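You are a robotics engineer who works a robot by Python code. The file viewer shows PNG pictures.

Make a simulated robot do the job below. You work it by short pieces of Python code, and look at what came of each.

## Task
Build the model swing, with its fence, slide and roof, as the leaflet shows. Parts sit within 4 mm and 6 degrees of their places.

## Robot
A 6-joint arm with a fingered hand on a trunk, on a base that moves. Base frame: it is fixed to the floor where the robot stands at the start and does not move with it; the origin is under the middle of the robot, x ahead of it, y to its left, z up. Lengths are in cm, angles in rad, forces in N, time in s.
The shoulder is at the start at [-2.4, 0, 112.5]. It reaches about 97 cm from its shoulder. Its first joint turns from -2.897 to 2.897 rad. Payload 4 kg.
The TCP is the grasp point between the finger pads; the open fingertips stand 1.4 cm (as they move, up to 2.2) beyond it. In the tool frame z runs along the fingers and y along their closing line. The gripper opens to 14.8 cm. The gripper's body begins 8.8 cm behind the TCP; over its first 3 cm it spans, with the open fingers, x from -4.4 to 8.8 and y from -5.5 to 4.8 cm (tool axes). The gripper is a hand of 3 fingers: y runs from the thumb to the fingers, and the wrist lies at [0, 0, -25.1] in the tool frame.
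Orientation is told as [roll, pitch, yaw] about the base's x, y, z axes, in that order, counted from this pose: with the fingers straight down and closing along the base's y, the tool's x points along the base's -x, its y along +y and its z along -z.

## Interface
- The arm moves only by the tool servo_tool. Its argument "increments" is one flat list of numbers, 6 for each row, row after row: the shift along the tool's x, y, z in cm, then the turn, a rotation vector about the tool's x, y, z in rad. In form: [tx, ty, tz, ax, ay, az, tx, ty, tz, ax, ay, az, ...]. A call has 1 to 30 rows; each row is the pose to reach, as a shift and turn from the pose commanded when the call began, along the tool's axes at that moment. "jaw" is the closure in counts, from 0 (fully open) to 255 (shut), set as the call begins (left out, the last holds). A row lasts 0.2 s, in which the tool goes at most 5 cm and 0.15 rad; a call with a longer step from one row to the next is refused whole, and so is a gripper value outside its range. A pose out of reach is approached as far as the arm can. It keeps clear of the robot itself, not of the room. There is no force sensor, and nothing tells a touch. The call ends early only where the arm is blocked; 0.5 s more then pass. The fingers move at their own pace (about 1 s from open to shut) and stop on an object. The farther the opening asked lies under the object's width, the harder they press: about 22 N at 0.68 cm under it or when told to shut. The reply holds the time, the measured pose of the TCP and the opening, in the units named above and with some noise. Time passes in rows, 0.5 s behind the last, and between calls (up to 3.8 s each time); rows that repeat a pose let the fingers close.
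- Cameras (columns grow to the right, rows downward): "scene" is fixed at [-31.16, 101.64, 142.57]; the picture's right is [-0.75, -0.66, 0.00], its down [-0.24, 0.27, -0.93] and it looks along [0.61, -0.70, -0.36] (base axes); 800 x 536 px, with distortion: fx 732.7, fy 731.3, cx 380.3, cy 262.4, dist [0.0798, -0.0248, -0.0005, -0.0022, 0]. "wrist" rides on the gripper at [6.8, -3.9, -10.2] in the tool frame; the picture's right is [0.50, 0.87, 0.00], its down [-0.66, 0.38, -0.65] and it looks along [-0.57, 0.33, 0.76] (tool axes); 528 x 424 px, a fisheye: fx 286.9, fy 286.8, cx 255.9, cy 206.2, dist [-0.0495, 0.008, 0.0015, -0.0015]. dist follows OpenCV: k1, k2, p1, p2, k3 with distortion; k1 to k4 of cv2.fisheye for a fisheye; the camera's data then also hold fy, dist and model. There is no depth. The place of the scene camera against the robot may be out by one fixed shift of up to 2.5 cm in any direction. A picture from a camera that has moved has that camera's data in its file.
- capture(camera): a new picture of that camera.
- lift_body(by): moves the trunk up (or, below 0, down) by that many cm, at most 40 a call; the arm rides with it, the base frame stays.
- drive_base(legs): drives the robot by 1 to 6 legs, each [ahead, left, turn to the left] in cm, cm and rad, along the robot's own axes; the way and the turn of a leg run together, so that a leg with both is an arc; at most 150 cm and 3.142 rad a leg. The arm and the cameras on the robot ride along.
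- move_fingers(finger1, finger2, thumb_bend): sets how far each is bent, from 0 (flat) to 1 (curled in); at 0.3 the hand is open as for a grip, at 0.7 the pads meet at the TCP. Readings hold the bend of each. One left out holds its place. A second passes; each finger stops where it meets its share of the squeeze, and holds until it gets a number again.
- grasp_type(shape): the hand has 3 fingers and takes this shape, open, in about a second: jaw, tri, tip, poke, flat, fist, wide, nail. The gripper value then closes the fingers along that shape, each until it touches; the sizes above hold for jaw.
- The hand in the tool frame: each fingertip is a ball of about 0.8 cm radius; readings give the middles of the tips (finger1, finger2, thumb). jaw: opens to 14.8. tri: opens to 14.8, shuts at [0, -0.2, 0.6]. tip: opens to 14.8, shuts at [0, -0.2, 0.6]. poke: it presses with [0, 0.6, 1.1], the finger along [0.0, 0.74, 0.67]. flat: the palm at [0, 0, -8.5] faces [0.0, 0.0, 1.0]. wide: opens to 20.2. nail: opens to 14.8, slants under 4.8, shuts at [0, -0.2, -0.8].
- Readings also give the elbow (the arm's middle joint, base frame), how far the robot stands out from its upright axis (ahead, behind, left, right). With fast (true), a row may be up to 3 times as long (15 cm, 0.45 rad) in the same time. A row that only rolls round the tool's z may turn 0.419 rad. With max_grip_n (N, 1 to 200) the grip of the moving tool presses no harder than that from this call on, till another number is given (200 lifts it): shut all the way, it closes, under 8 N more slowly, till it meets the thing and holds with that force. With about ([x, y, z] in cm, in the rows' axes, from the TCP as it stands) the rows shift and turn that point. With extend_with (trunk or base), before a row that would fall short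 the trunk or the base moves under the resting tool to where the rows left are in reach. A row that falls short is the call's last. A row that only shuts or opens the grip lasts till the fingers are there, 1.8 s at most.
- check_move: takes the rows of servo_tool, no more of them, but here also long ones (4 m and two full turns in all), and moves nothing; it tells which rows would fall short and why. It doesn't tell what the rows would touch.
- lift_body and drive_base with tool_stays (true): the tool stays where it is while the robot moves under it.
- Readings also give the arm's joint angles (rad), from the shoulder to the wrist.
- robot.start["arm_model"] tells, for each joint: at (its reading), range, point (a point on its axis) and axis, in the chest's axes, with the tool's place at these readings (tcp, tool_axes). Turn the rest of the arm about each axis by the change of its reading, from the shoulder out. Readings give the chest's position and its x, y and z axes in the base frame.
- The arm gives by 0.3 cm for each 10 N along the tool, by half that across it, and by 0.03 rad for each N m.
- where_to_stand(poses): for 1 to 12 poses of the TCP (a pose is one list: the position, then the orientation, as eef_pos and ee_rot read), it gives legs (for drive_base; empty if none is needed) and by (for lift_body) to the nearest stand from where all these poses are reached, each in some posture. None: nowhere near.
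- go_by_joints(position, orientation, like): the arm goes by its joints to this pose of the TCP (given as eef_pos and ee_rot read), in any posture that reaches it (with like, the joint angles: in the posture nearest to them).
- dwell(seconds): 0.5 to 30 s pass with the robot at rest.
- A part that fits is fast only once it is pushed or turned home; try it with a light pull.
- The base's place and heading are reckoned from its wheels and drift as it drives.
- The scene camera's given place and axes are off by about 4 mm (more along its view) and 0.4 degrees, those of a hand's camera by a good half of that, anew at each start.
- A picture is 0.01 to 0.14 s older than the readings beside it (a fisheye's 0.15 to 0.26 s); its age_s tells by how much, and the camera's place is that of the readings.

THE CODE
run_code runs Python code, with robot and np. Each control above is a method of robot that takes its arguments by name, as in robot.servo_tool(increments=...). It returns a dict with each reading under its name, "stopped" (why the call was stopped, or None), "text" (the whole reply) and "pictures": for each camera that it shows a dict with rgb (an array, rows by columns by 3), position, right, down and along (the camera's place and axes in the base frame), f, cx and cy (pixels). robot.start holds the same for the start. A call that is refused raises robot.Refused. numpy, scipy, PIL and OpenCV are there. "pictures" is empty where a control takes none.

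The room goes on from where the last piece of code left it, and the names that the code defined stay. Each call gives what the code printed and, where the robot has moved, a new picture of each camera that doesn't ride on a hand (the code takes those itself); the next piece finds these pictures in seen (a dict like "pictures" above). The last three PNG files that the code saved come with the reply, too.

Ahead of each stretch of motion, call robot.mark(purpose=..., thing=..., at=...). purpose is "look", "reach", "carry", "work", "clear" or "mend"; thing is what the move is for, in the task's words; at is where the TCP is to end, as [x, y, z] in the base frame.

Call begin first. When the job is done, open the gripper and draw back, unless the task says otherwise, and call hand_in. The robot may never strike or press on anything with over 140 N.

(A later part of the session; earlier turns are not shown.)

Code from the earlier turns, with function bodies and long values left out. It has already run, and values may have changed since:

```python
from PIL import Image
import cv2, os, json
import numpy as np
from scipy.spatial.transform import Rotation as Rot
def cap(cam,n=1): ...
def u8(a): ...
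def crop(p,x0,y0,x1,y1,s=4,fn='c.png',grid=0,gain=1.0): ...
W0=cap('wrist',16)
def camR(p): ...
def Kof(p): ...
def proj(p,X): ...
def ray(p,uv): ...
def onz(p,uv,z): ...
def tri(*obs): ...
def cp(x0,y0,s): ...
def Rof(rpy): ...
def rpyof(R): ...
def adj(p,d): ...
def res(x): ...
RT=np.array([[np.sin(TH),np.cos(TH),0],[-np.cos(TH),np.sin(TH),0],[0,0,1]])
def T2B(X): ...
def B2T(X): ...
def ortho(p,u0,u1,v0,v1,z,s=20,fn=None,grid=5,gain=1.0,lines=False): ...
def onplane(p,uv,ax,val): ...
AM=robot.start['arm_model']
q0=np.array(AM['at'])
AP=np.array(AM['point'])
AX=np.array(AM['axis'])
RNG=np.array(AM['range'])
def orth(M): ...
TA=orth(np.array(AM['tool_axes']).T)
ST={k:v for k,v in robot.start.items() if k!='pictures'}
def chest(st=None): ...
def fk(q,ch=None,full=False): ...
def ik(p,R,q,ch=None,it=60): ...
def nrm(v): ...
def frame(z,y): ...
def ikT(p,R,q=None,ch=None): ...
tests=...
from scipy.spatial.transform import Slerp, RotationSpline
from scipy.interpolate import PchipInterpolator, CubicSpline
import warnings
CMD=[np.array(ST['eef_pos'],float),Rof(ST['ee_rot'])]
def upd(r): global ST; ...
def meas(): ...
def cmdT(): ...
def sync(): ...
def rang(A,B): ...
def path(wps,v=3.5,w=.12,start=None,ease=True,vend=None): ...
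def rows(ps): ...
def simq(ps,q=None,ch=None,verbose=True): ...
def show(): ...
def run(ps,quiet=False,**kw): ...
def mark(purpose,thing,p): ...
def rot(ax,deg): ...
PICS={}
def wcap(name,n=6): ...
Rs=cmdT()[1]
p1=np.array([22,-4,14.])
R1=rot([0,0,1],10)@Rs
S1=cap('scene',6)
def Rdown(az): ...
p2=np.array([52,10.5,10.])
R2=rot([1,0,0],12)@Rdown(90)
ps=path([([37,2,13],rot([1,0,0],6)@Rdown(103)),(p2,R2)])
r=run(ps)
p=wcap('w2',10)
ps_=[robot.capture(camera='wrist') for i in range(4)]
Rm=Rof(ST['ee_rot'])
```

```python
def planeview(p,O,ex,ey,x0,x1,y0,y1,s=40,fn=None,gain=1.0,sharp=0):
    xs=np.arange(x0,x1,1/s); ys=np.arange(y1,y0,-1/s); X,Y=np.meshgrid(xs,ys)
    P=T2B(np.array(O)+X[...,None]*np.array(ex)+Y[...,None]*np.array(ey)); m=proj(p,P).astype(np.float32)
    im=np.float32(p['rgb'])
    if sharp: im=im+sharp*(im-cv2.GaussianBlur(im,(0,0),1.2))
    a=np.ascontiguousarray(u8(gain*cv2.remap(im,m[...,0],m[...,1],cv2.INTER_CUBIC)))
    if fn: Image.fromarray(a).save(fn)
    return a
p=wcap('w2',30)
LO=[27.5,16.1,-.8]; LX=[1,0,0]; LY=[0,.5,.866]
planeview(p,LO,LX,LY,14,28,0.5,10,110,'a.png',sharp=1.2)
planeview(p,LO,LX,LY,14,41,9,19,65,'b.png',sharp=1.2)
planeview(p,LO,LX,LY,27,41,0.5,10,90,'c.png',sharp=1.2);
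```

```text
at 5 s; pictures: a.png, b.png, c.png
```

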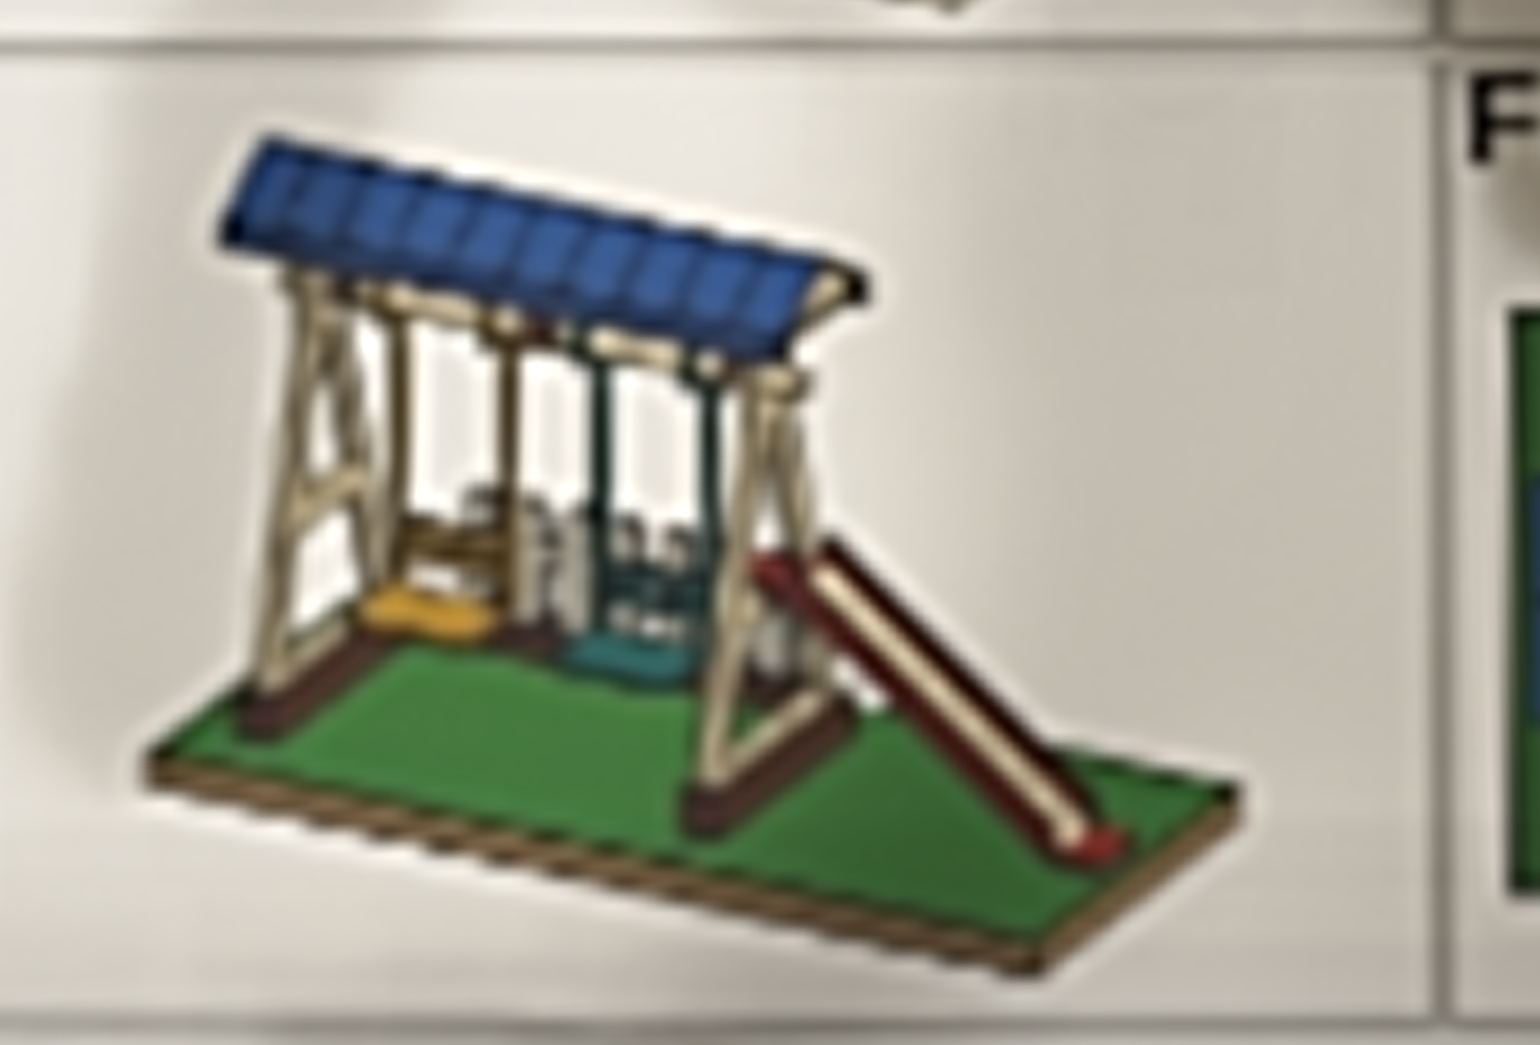

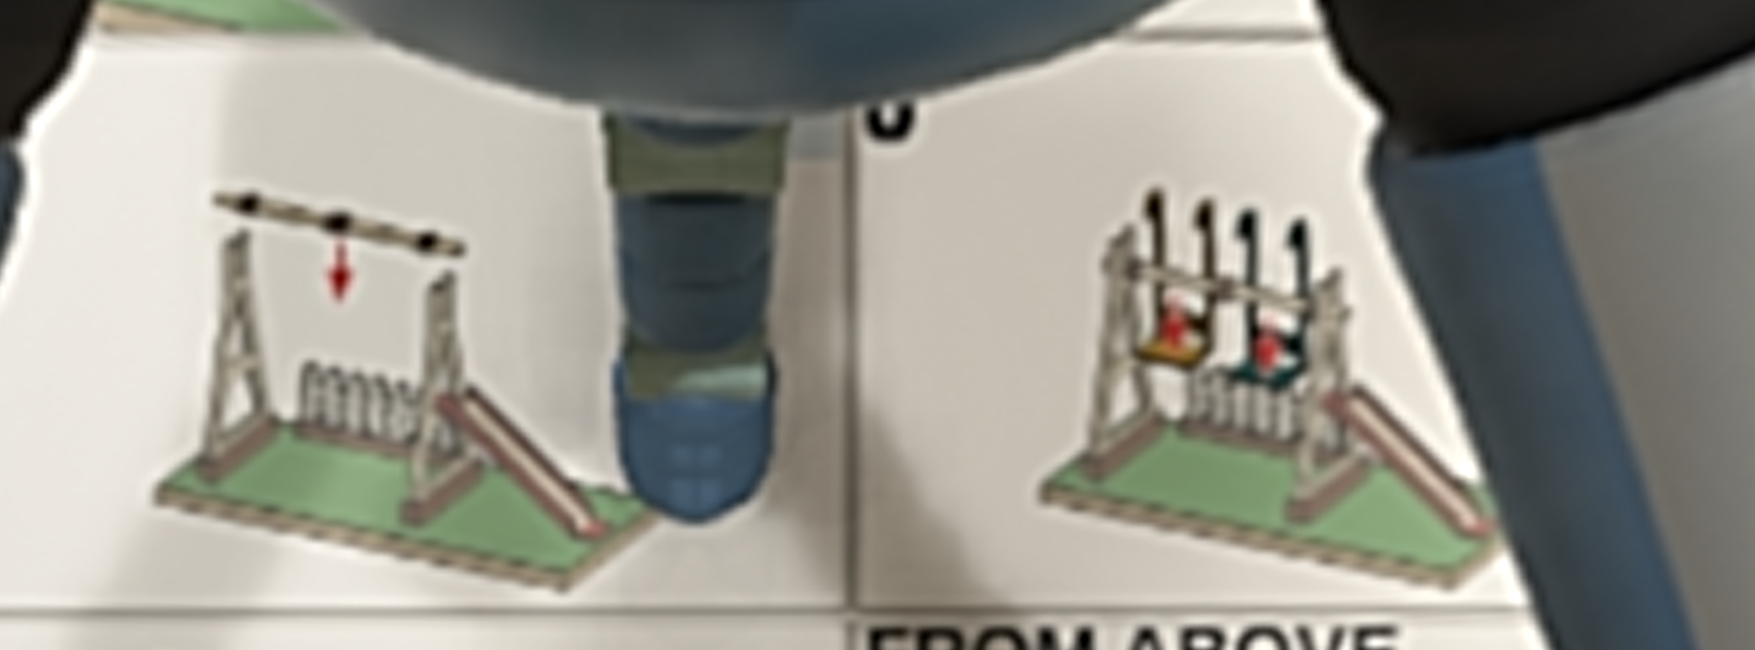

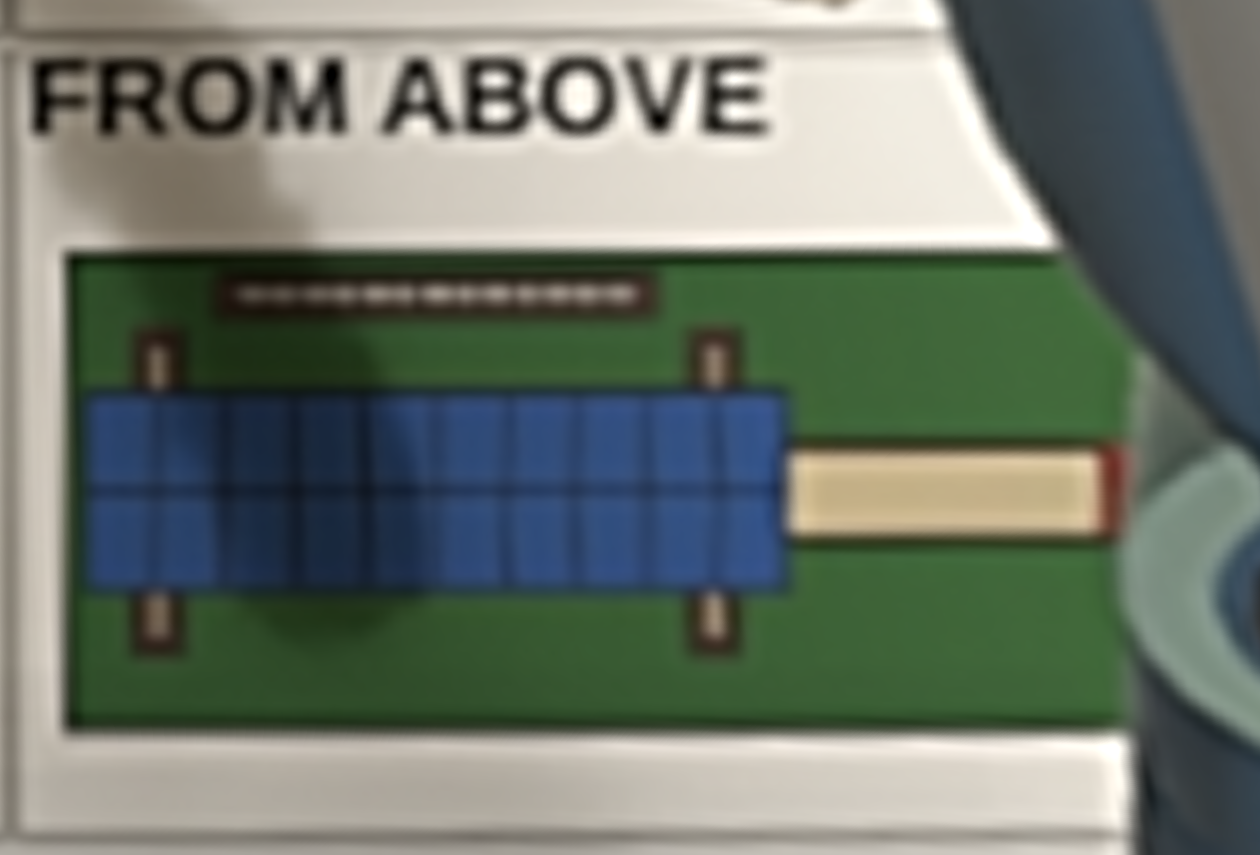

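```python
S2=cap('scene',6); S2['st']=dict(ST); PICS['s2']=S2
p3=np.array([61.5,0.5,7.]); R3=Rdown(90)
ps=path([(p3,R3)]); simq(ps)
mark('reach','fence',p3)
r=run(ps)
p=wcap('w3',10); crop(p,0,0,528,424,3,'a.png',20)
ortho(p,44,74,-14,15,0.4,45,'b.png',grid=2);
```

```text
n 6 maxerr 0.00 maxstep [0.038 0.012 0.    0.038 0.007 0.022 0.036] end [ 0.143  0.736  0.     1.292  0.023  0.982 -1.402] min|j6| 0.89
t 6.9 T [61.33   0.646  7.08 ] err [-0.17   0.146  0.08 ] [-0.    -0.001  0.004] w 14.77 q [0.141, 0.74, 0.0, 1.285, 0.023, 0.986, -1.403] 
 tips [[7.16, 4.11, 0.64], [-7.09, 4.11, 0.59], [0.0, -8.2, 0.61]] bend [0.3, 0.3, 0.3] base [0.26, -0.08, -0.002] chest [-5.35, -0.03, 112.86]
at 7 s; pictures: scene, a.png, b.png
```

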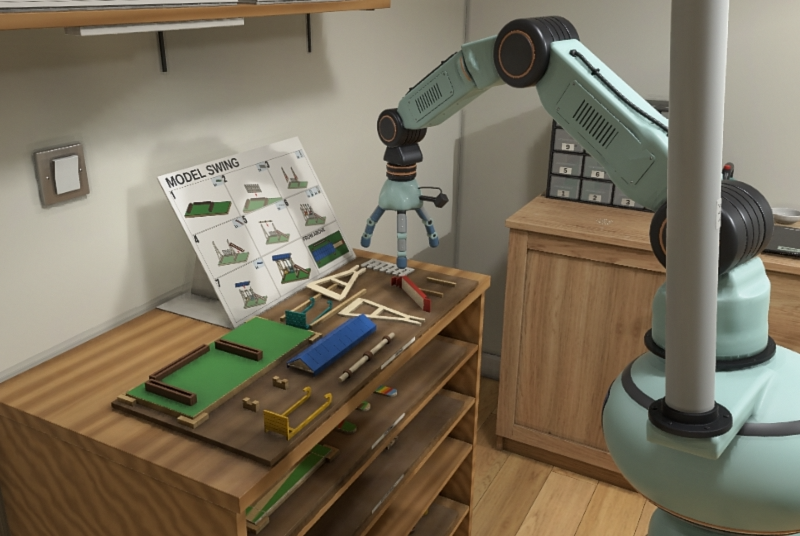

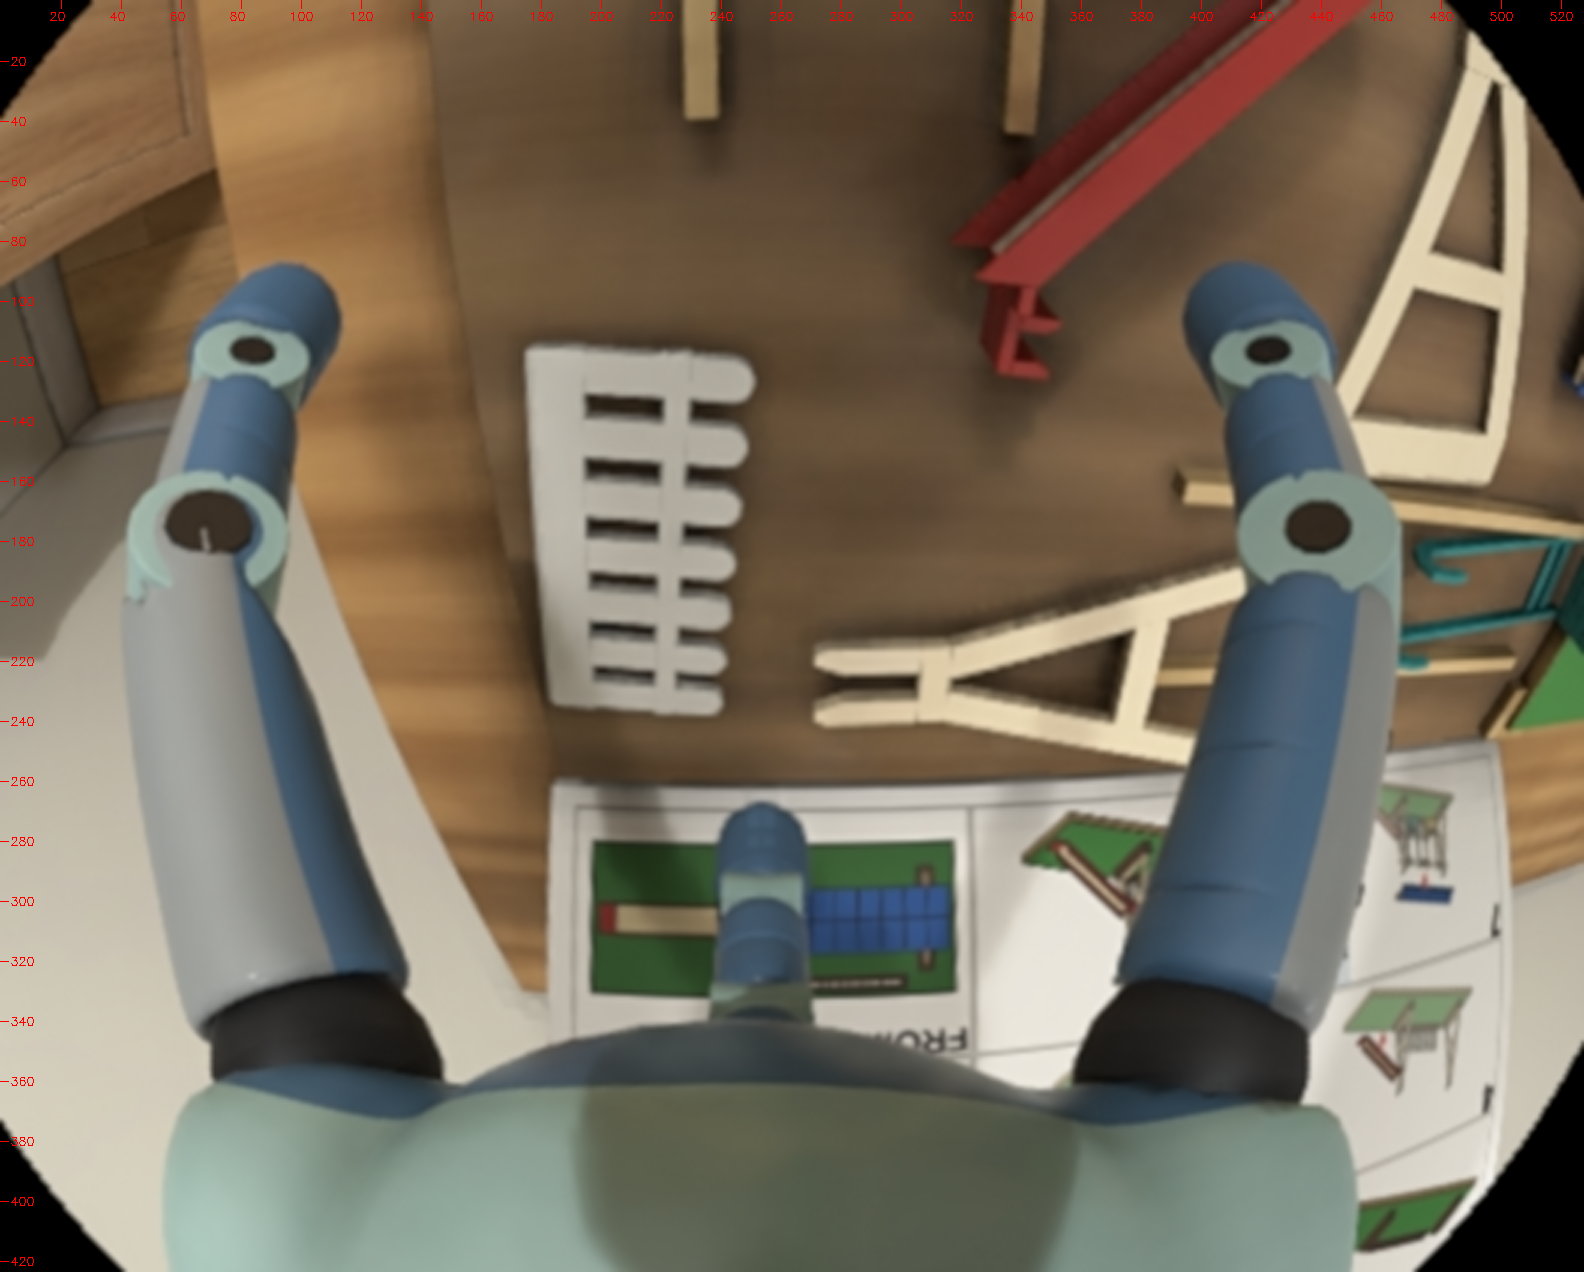

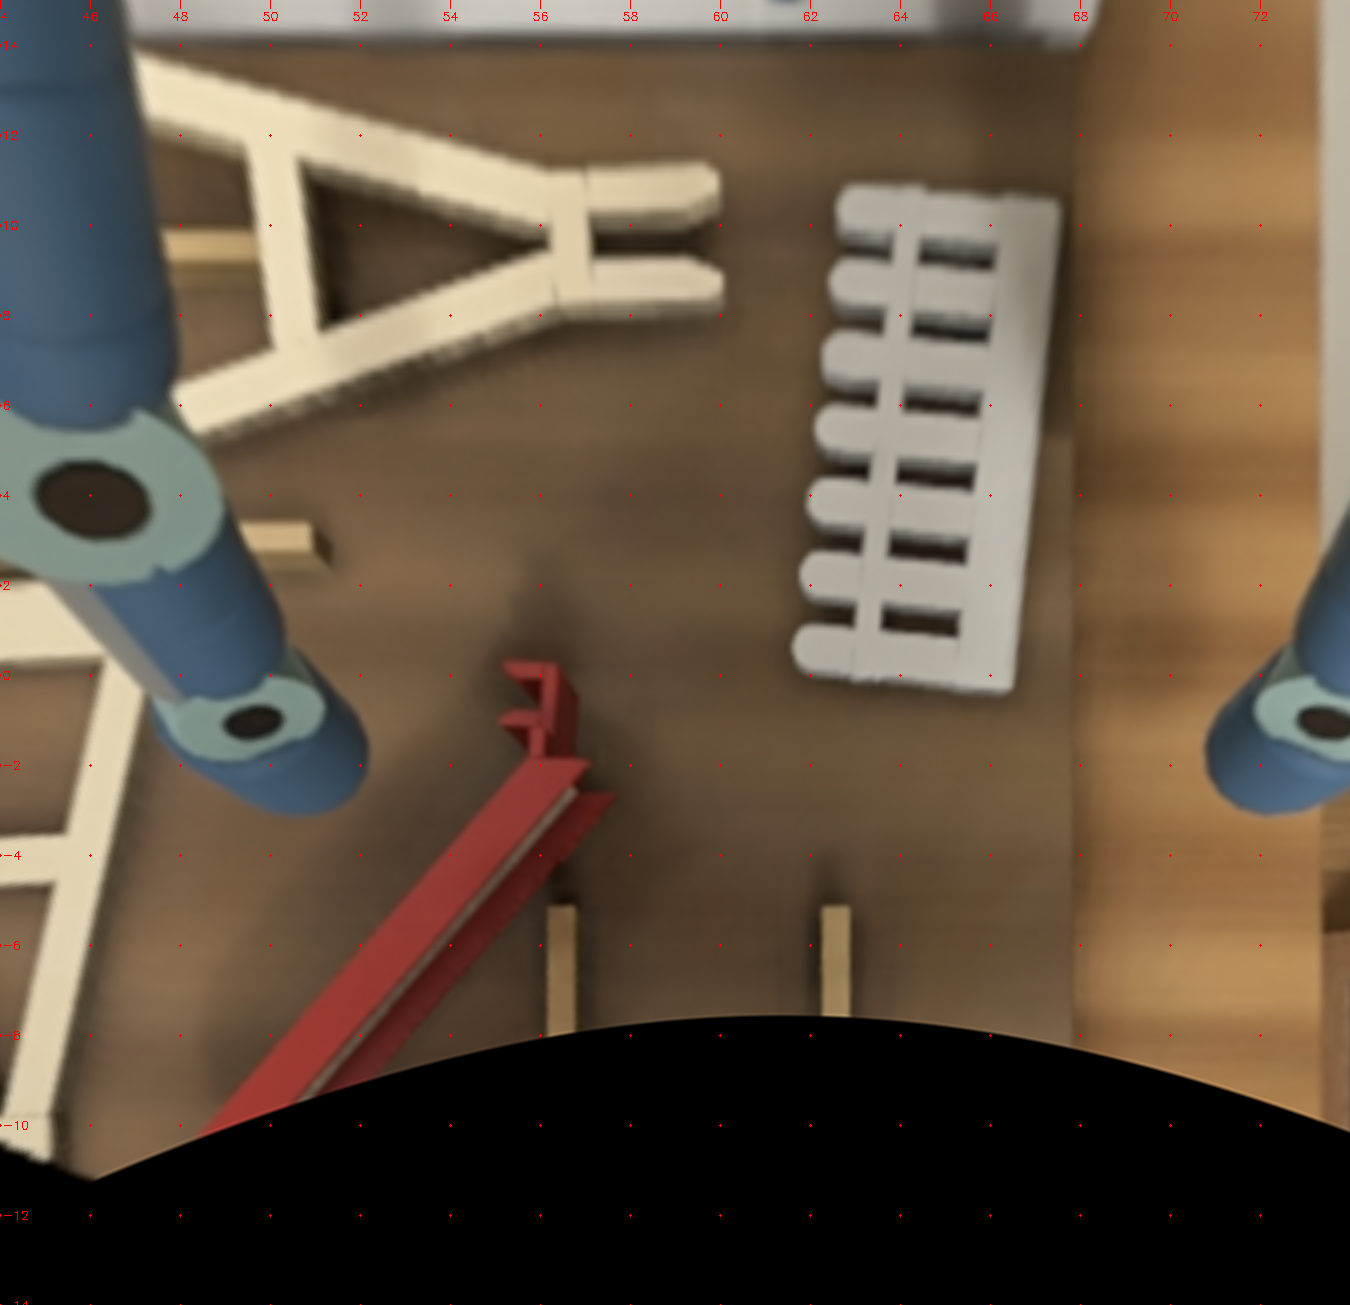

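```python
S3=cap('scene',6); S3['st']=dict(ST); PICS['s3']=S3
for k in ['w0','w1','w2','w3']:
    p=PICS[k]; st=p['st']; Rm=Rof(st['ee_rot']); M=camR(p)@Rm
    pf,Rf=fk(np.array(st['joint angles']),chest(st))
    print(k,Rm.T@(p['position']-st['eef_pos']),Rot.from_matrix(M).as_rotvec().round(4),'fk',pf-st['eef_pos'],Rot.from_matrix(Rf@Rm.T).as_rotvec())
crop(PICS['w3'],160,20,380,260,7,'a.png',10)
crop(PICS['w2'],40,0,300,150,6,'b.png',10)
crop(PICS['w1'],210,160,410,290,8,'c.png',10,gain=1.4);
```

```text
w0 [  6.72   -3.88  -10.136] [ 0.646  0.372 -0.999] fk [ 0.048  0.018 -0.045] [ 0.001 -0.001  0.   ]
w1 [  6.726  -4.192 -10.119] [ 0.645  0.375 -1.001] fk [ 0.098 -0.208 -0.06 ] [-0.    -0.001  0.   ]
w2 [  6.786  -3.974 -10.128] [ 0.642  0.374 -1.003] fk [-0.103 -0.211 -0.188] [-0.     0.004 -0.002]
w3 [  6.759  -3.843 -10.006] [ 0.646  0.373 -1.003] fk [ 0.018 -0.091 -0.123] [ 0.002  0.    -0.001]
at 7 s; pictures: a.png, b.png, c.png
```

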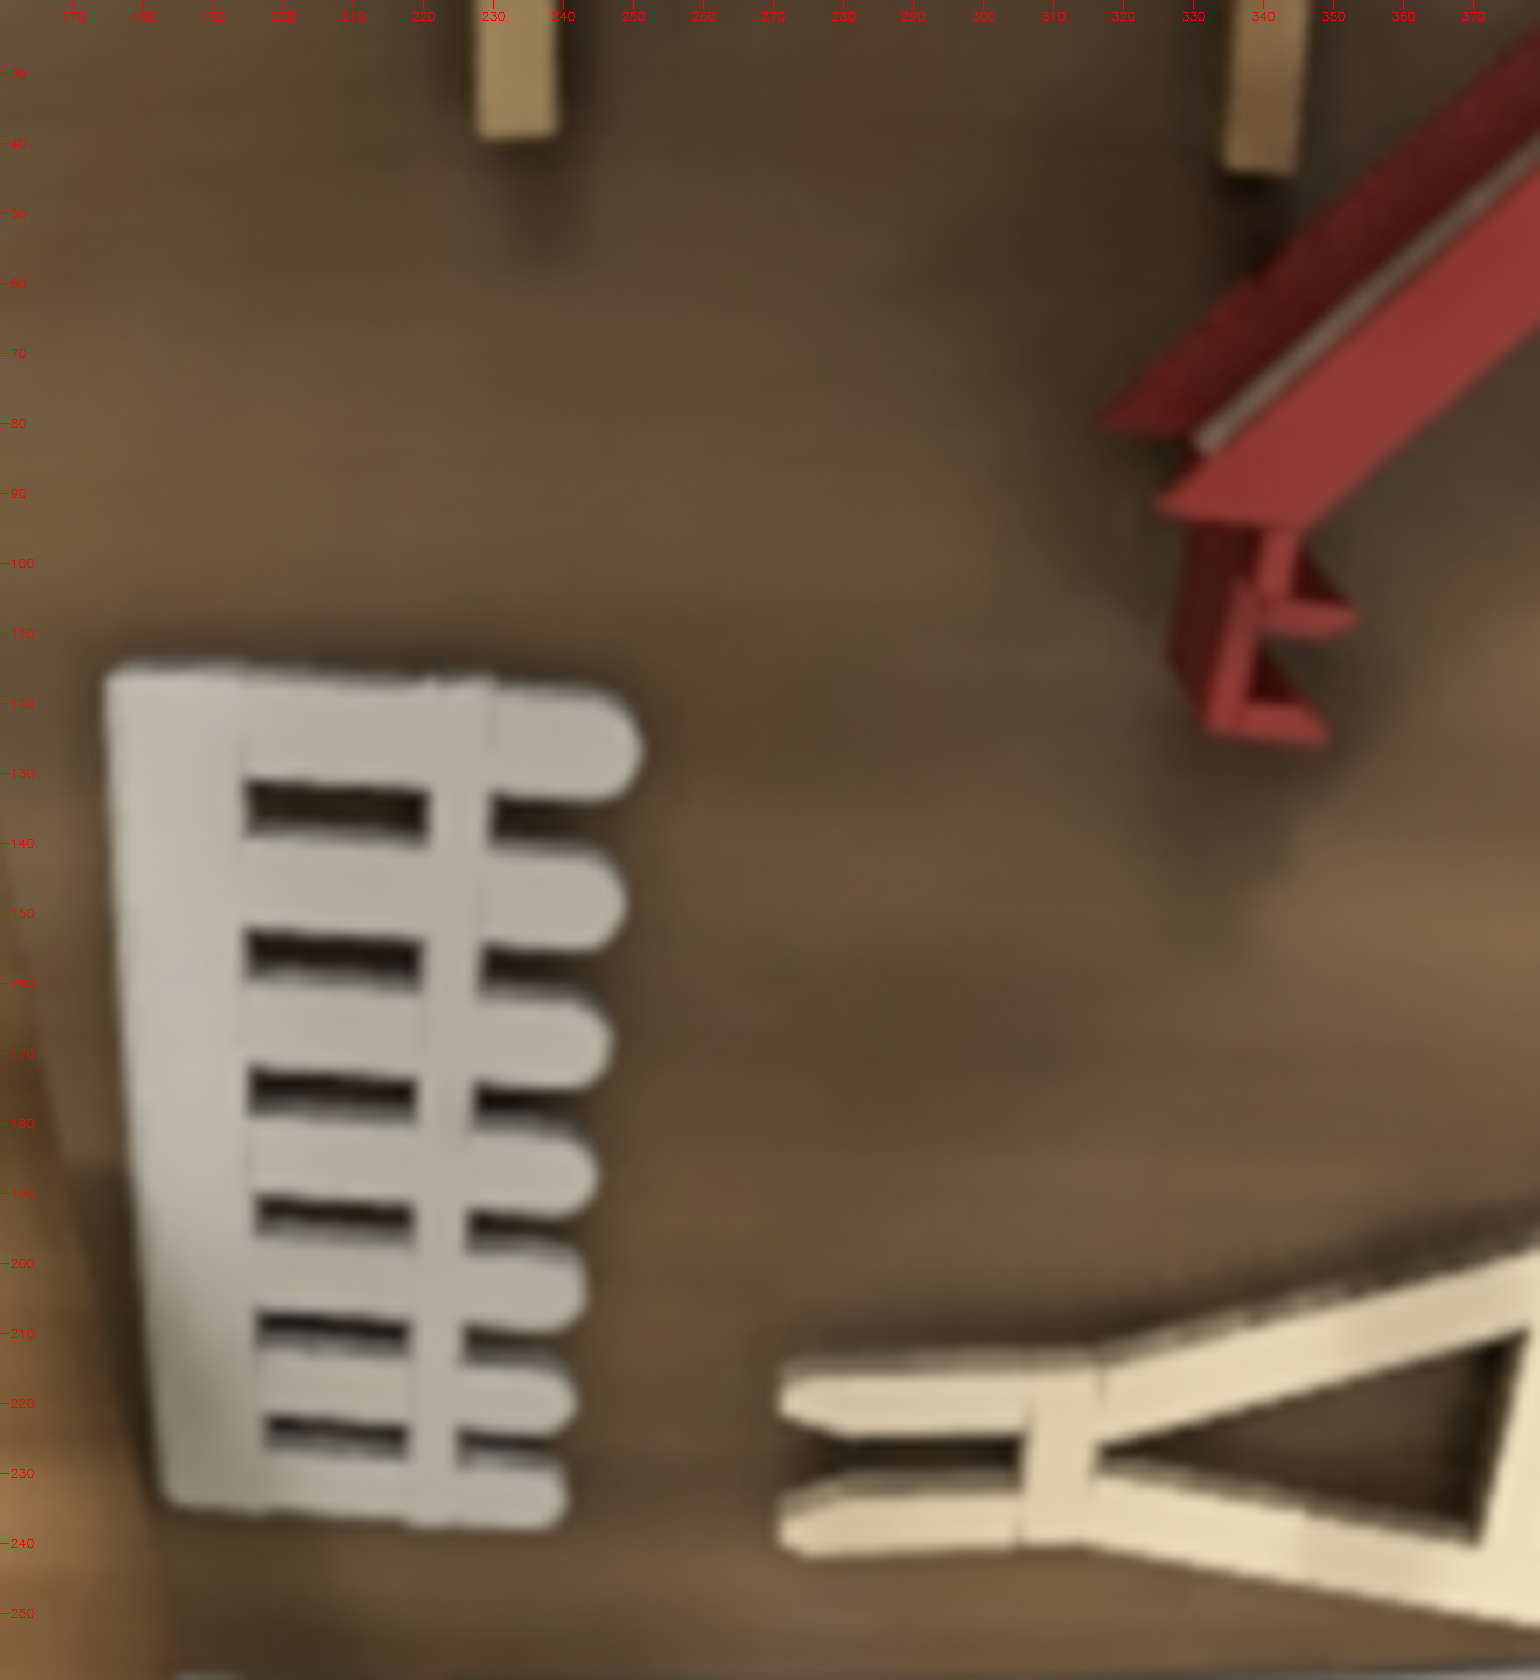

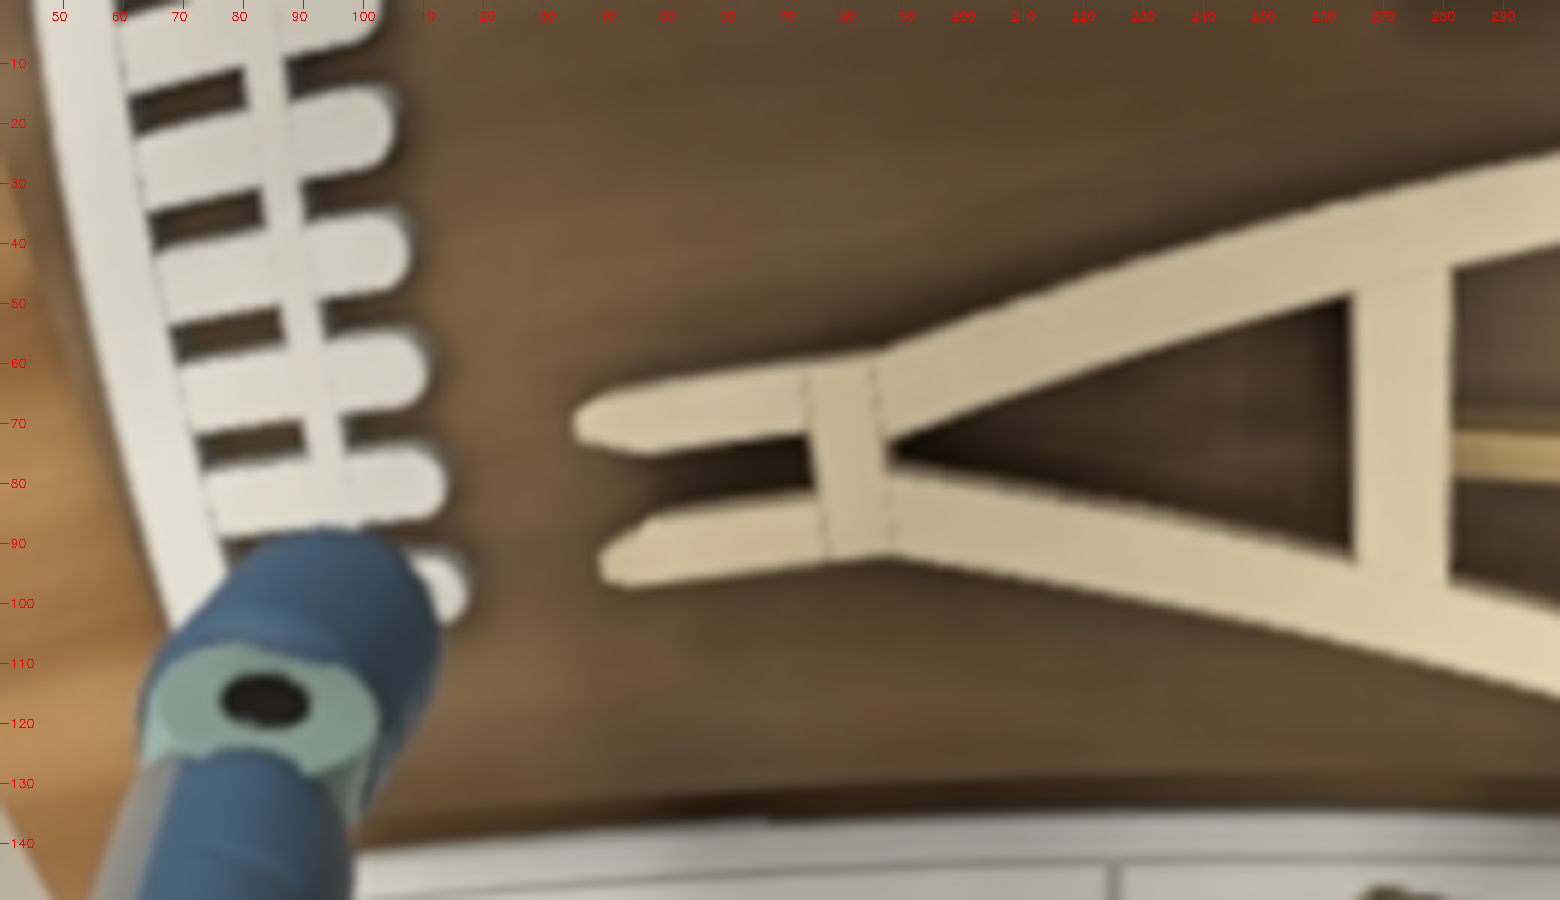

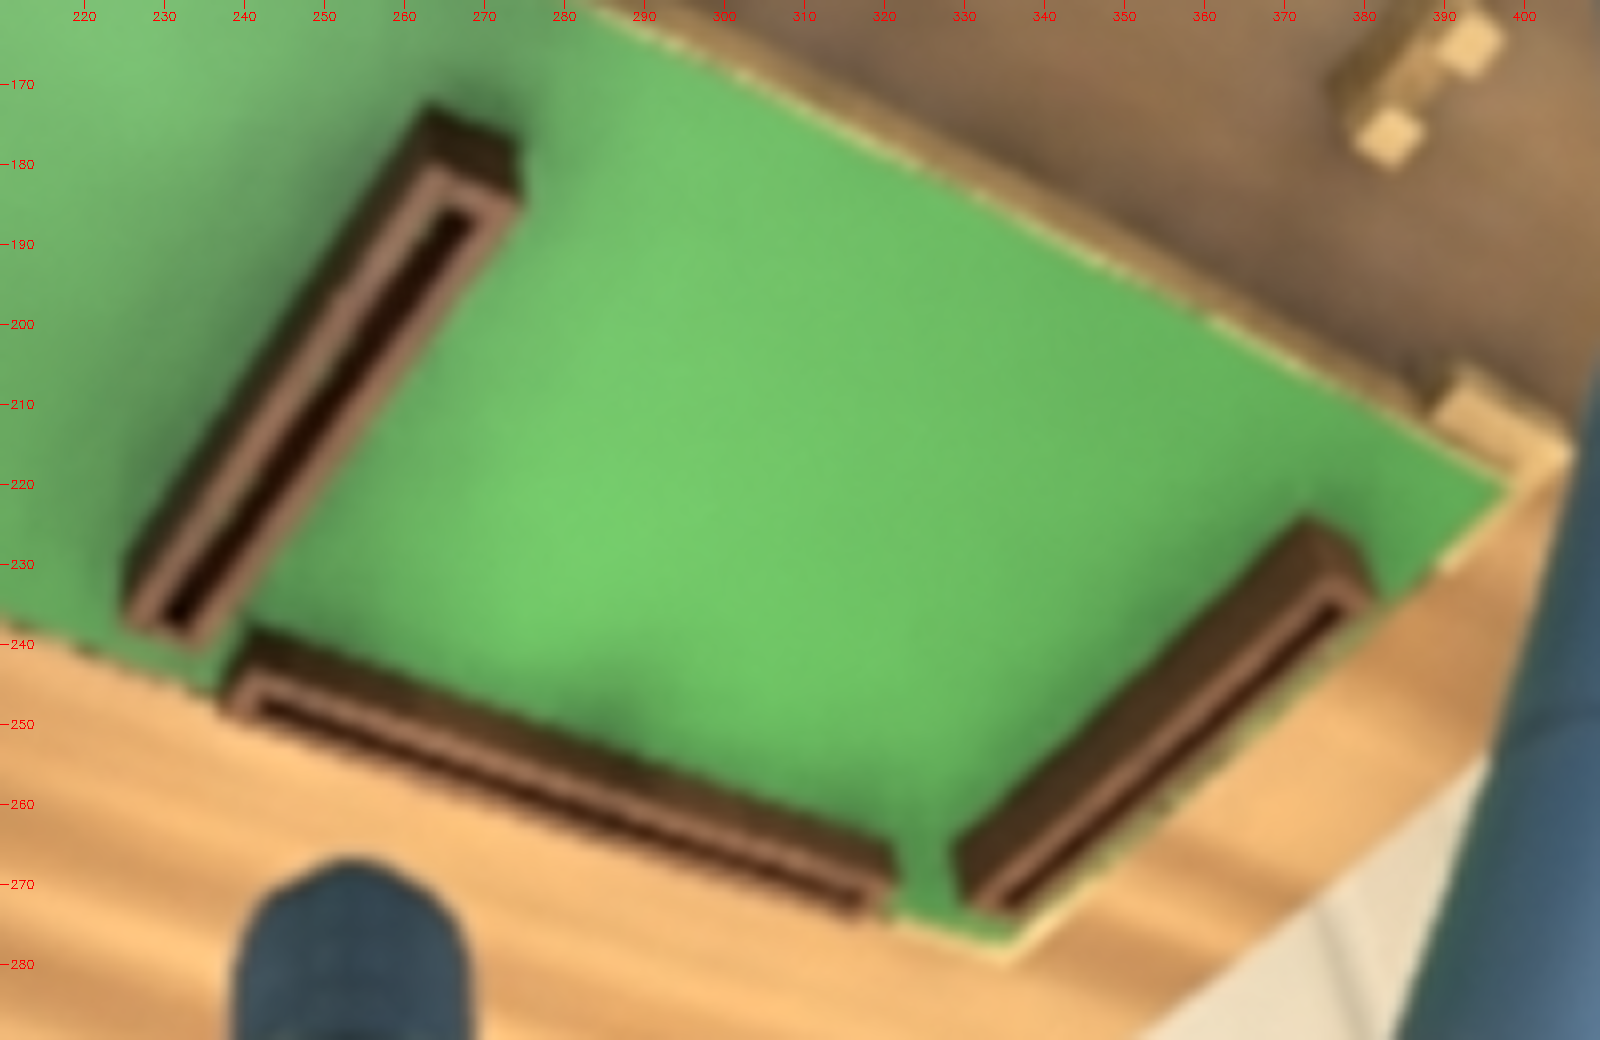

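```python
import time
print(os.cpu_count())
crop(PICS['w2'],260,0,528,180,6,'a.png',10)
crop(PICS['w1'],0,0,230,230,7,'b.png',10)
crop(PICS['w3'],370,0,528,300,5,'c.png',10);
```

```text
2
at 7 s; pictures: a.png, b.png, c.png
```

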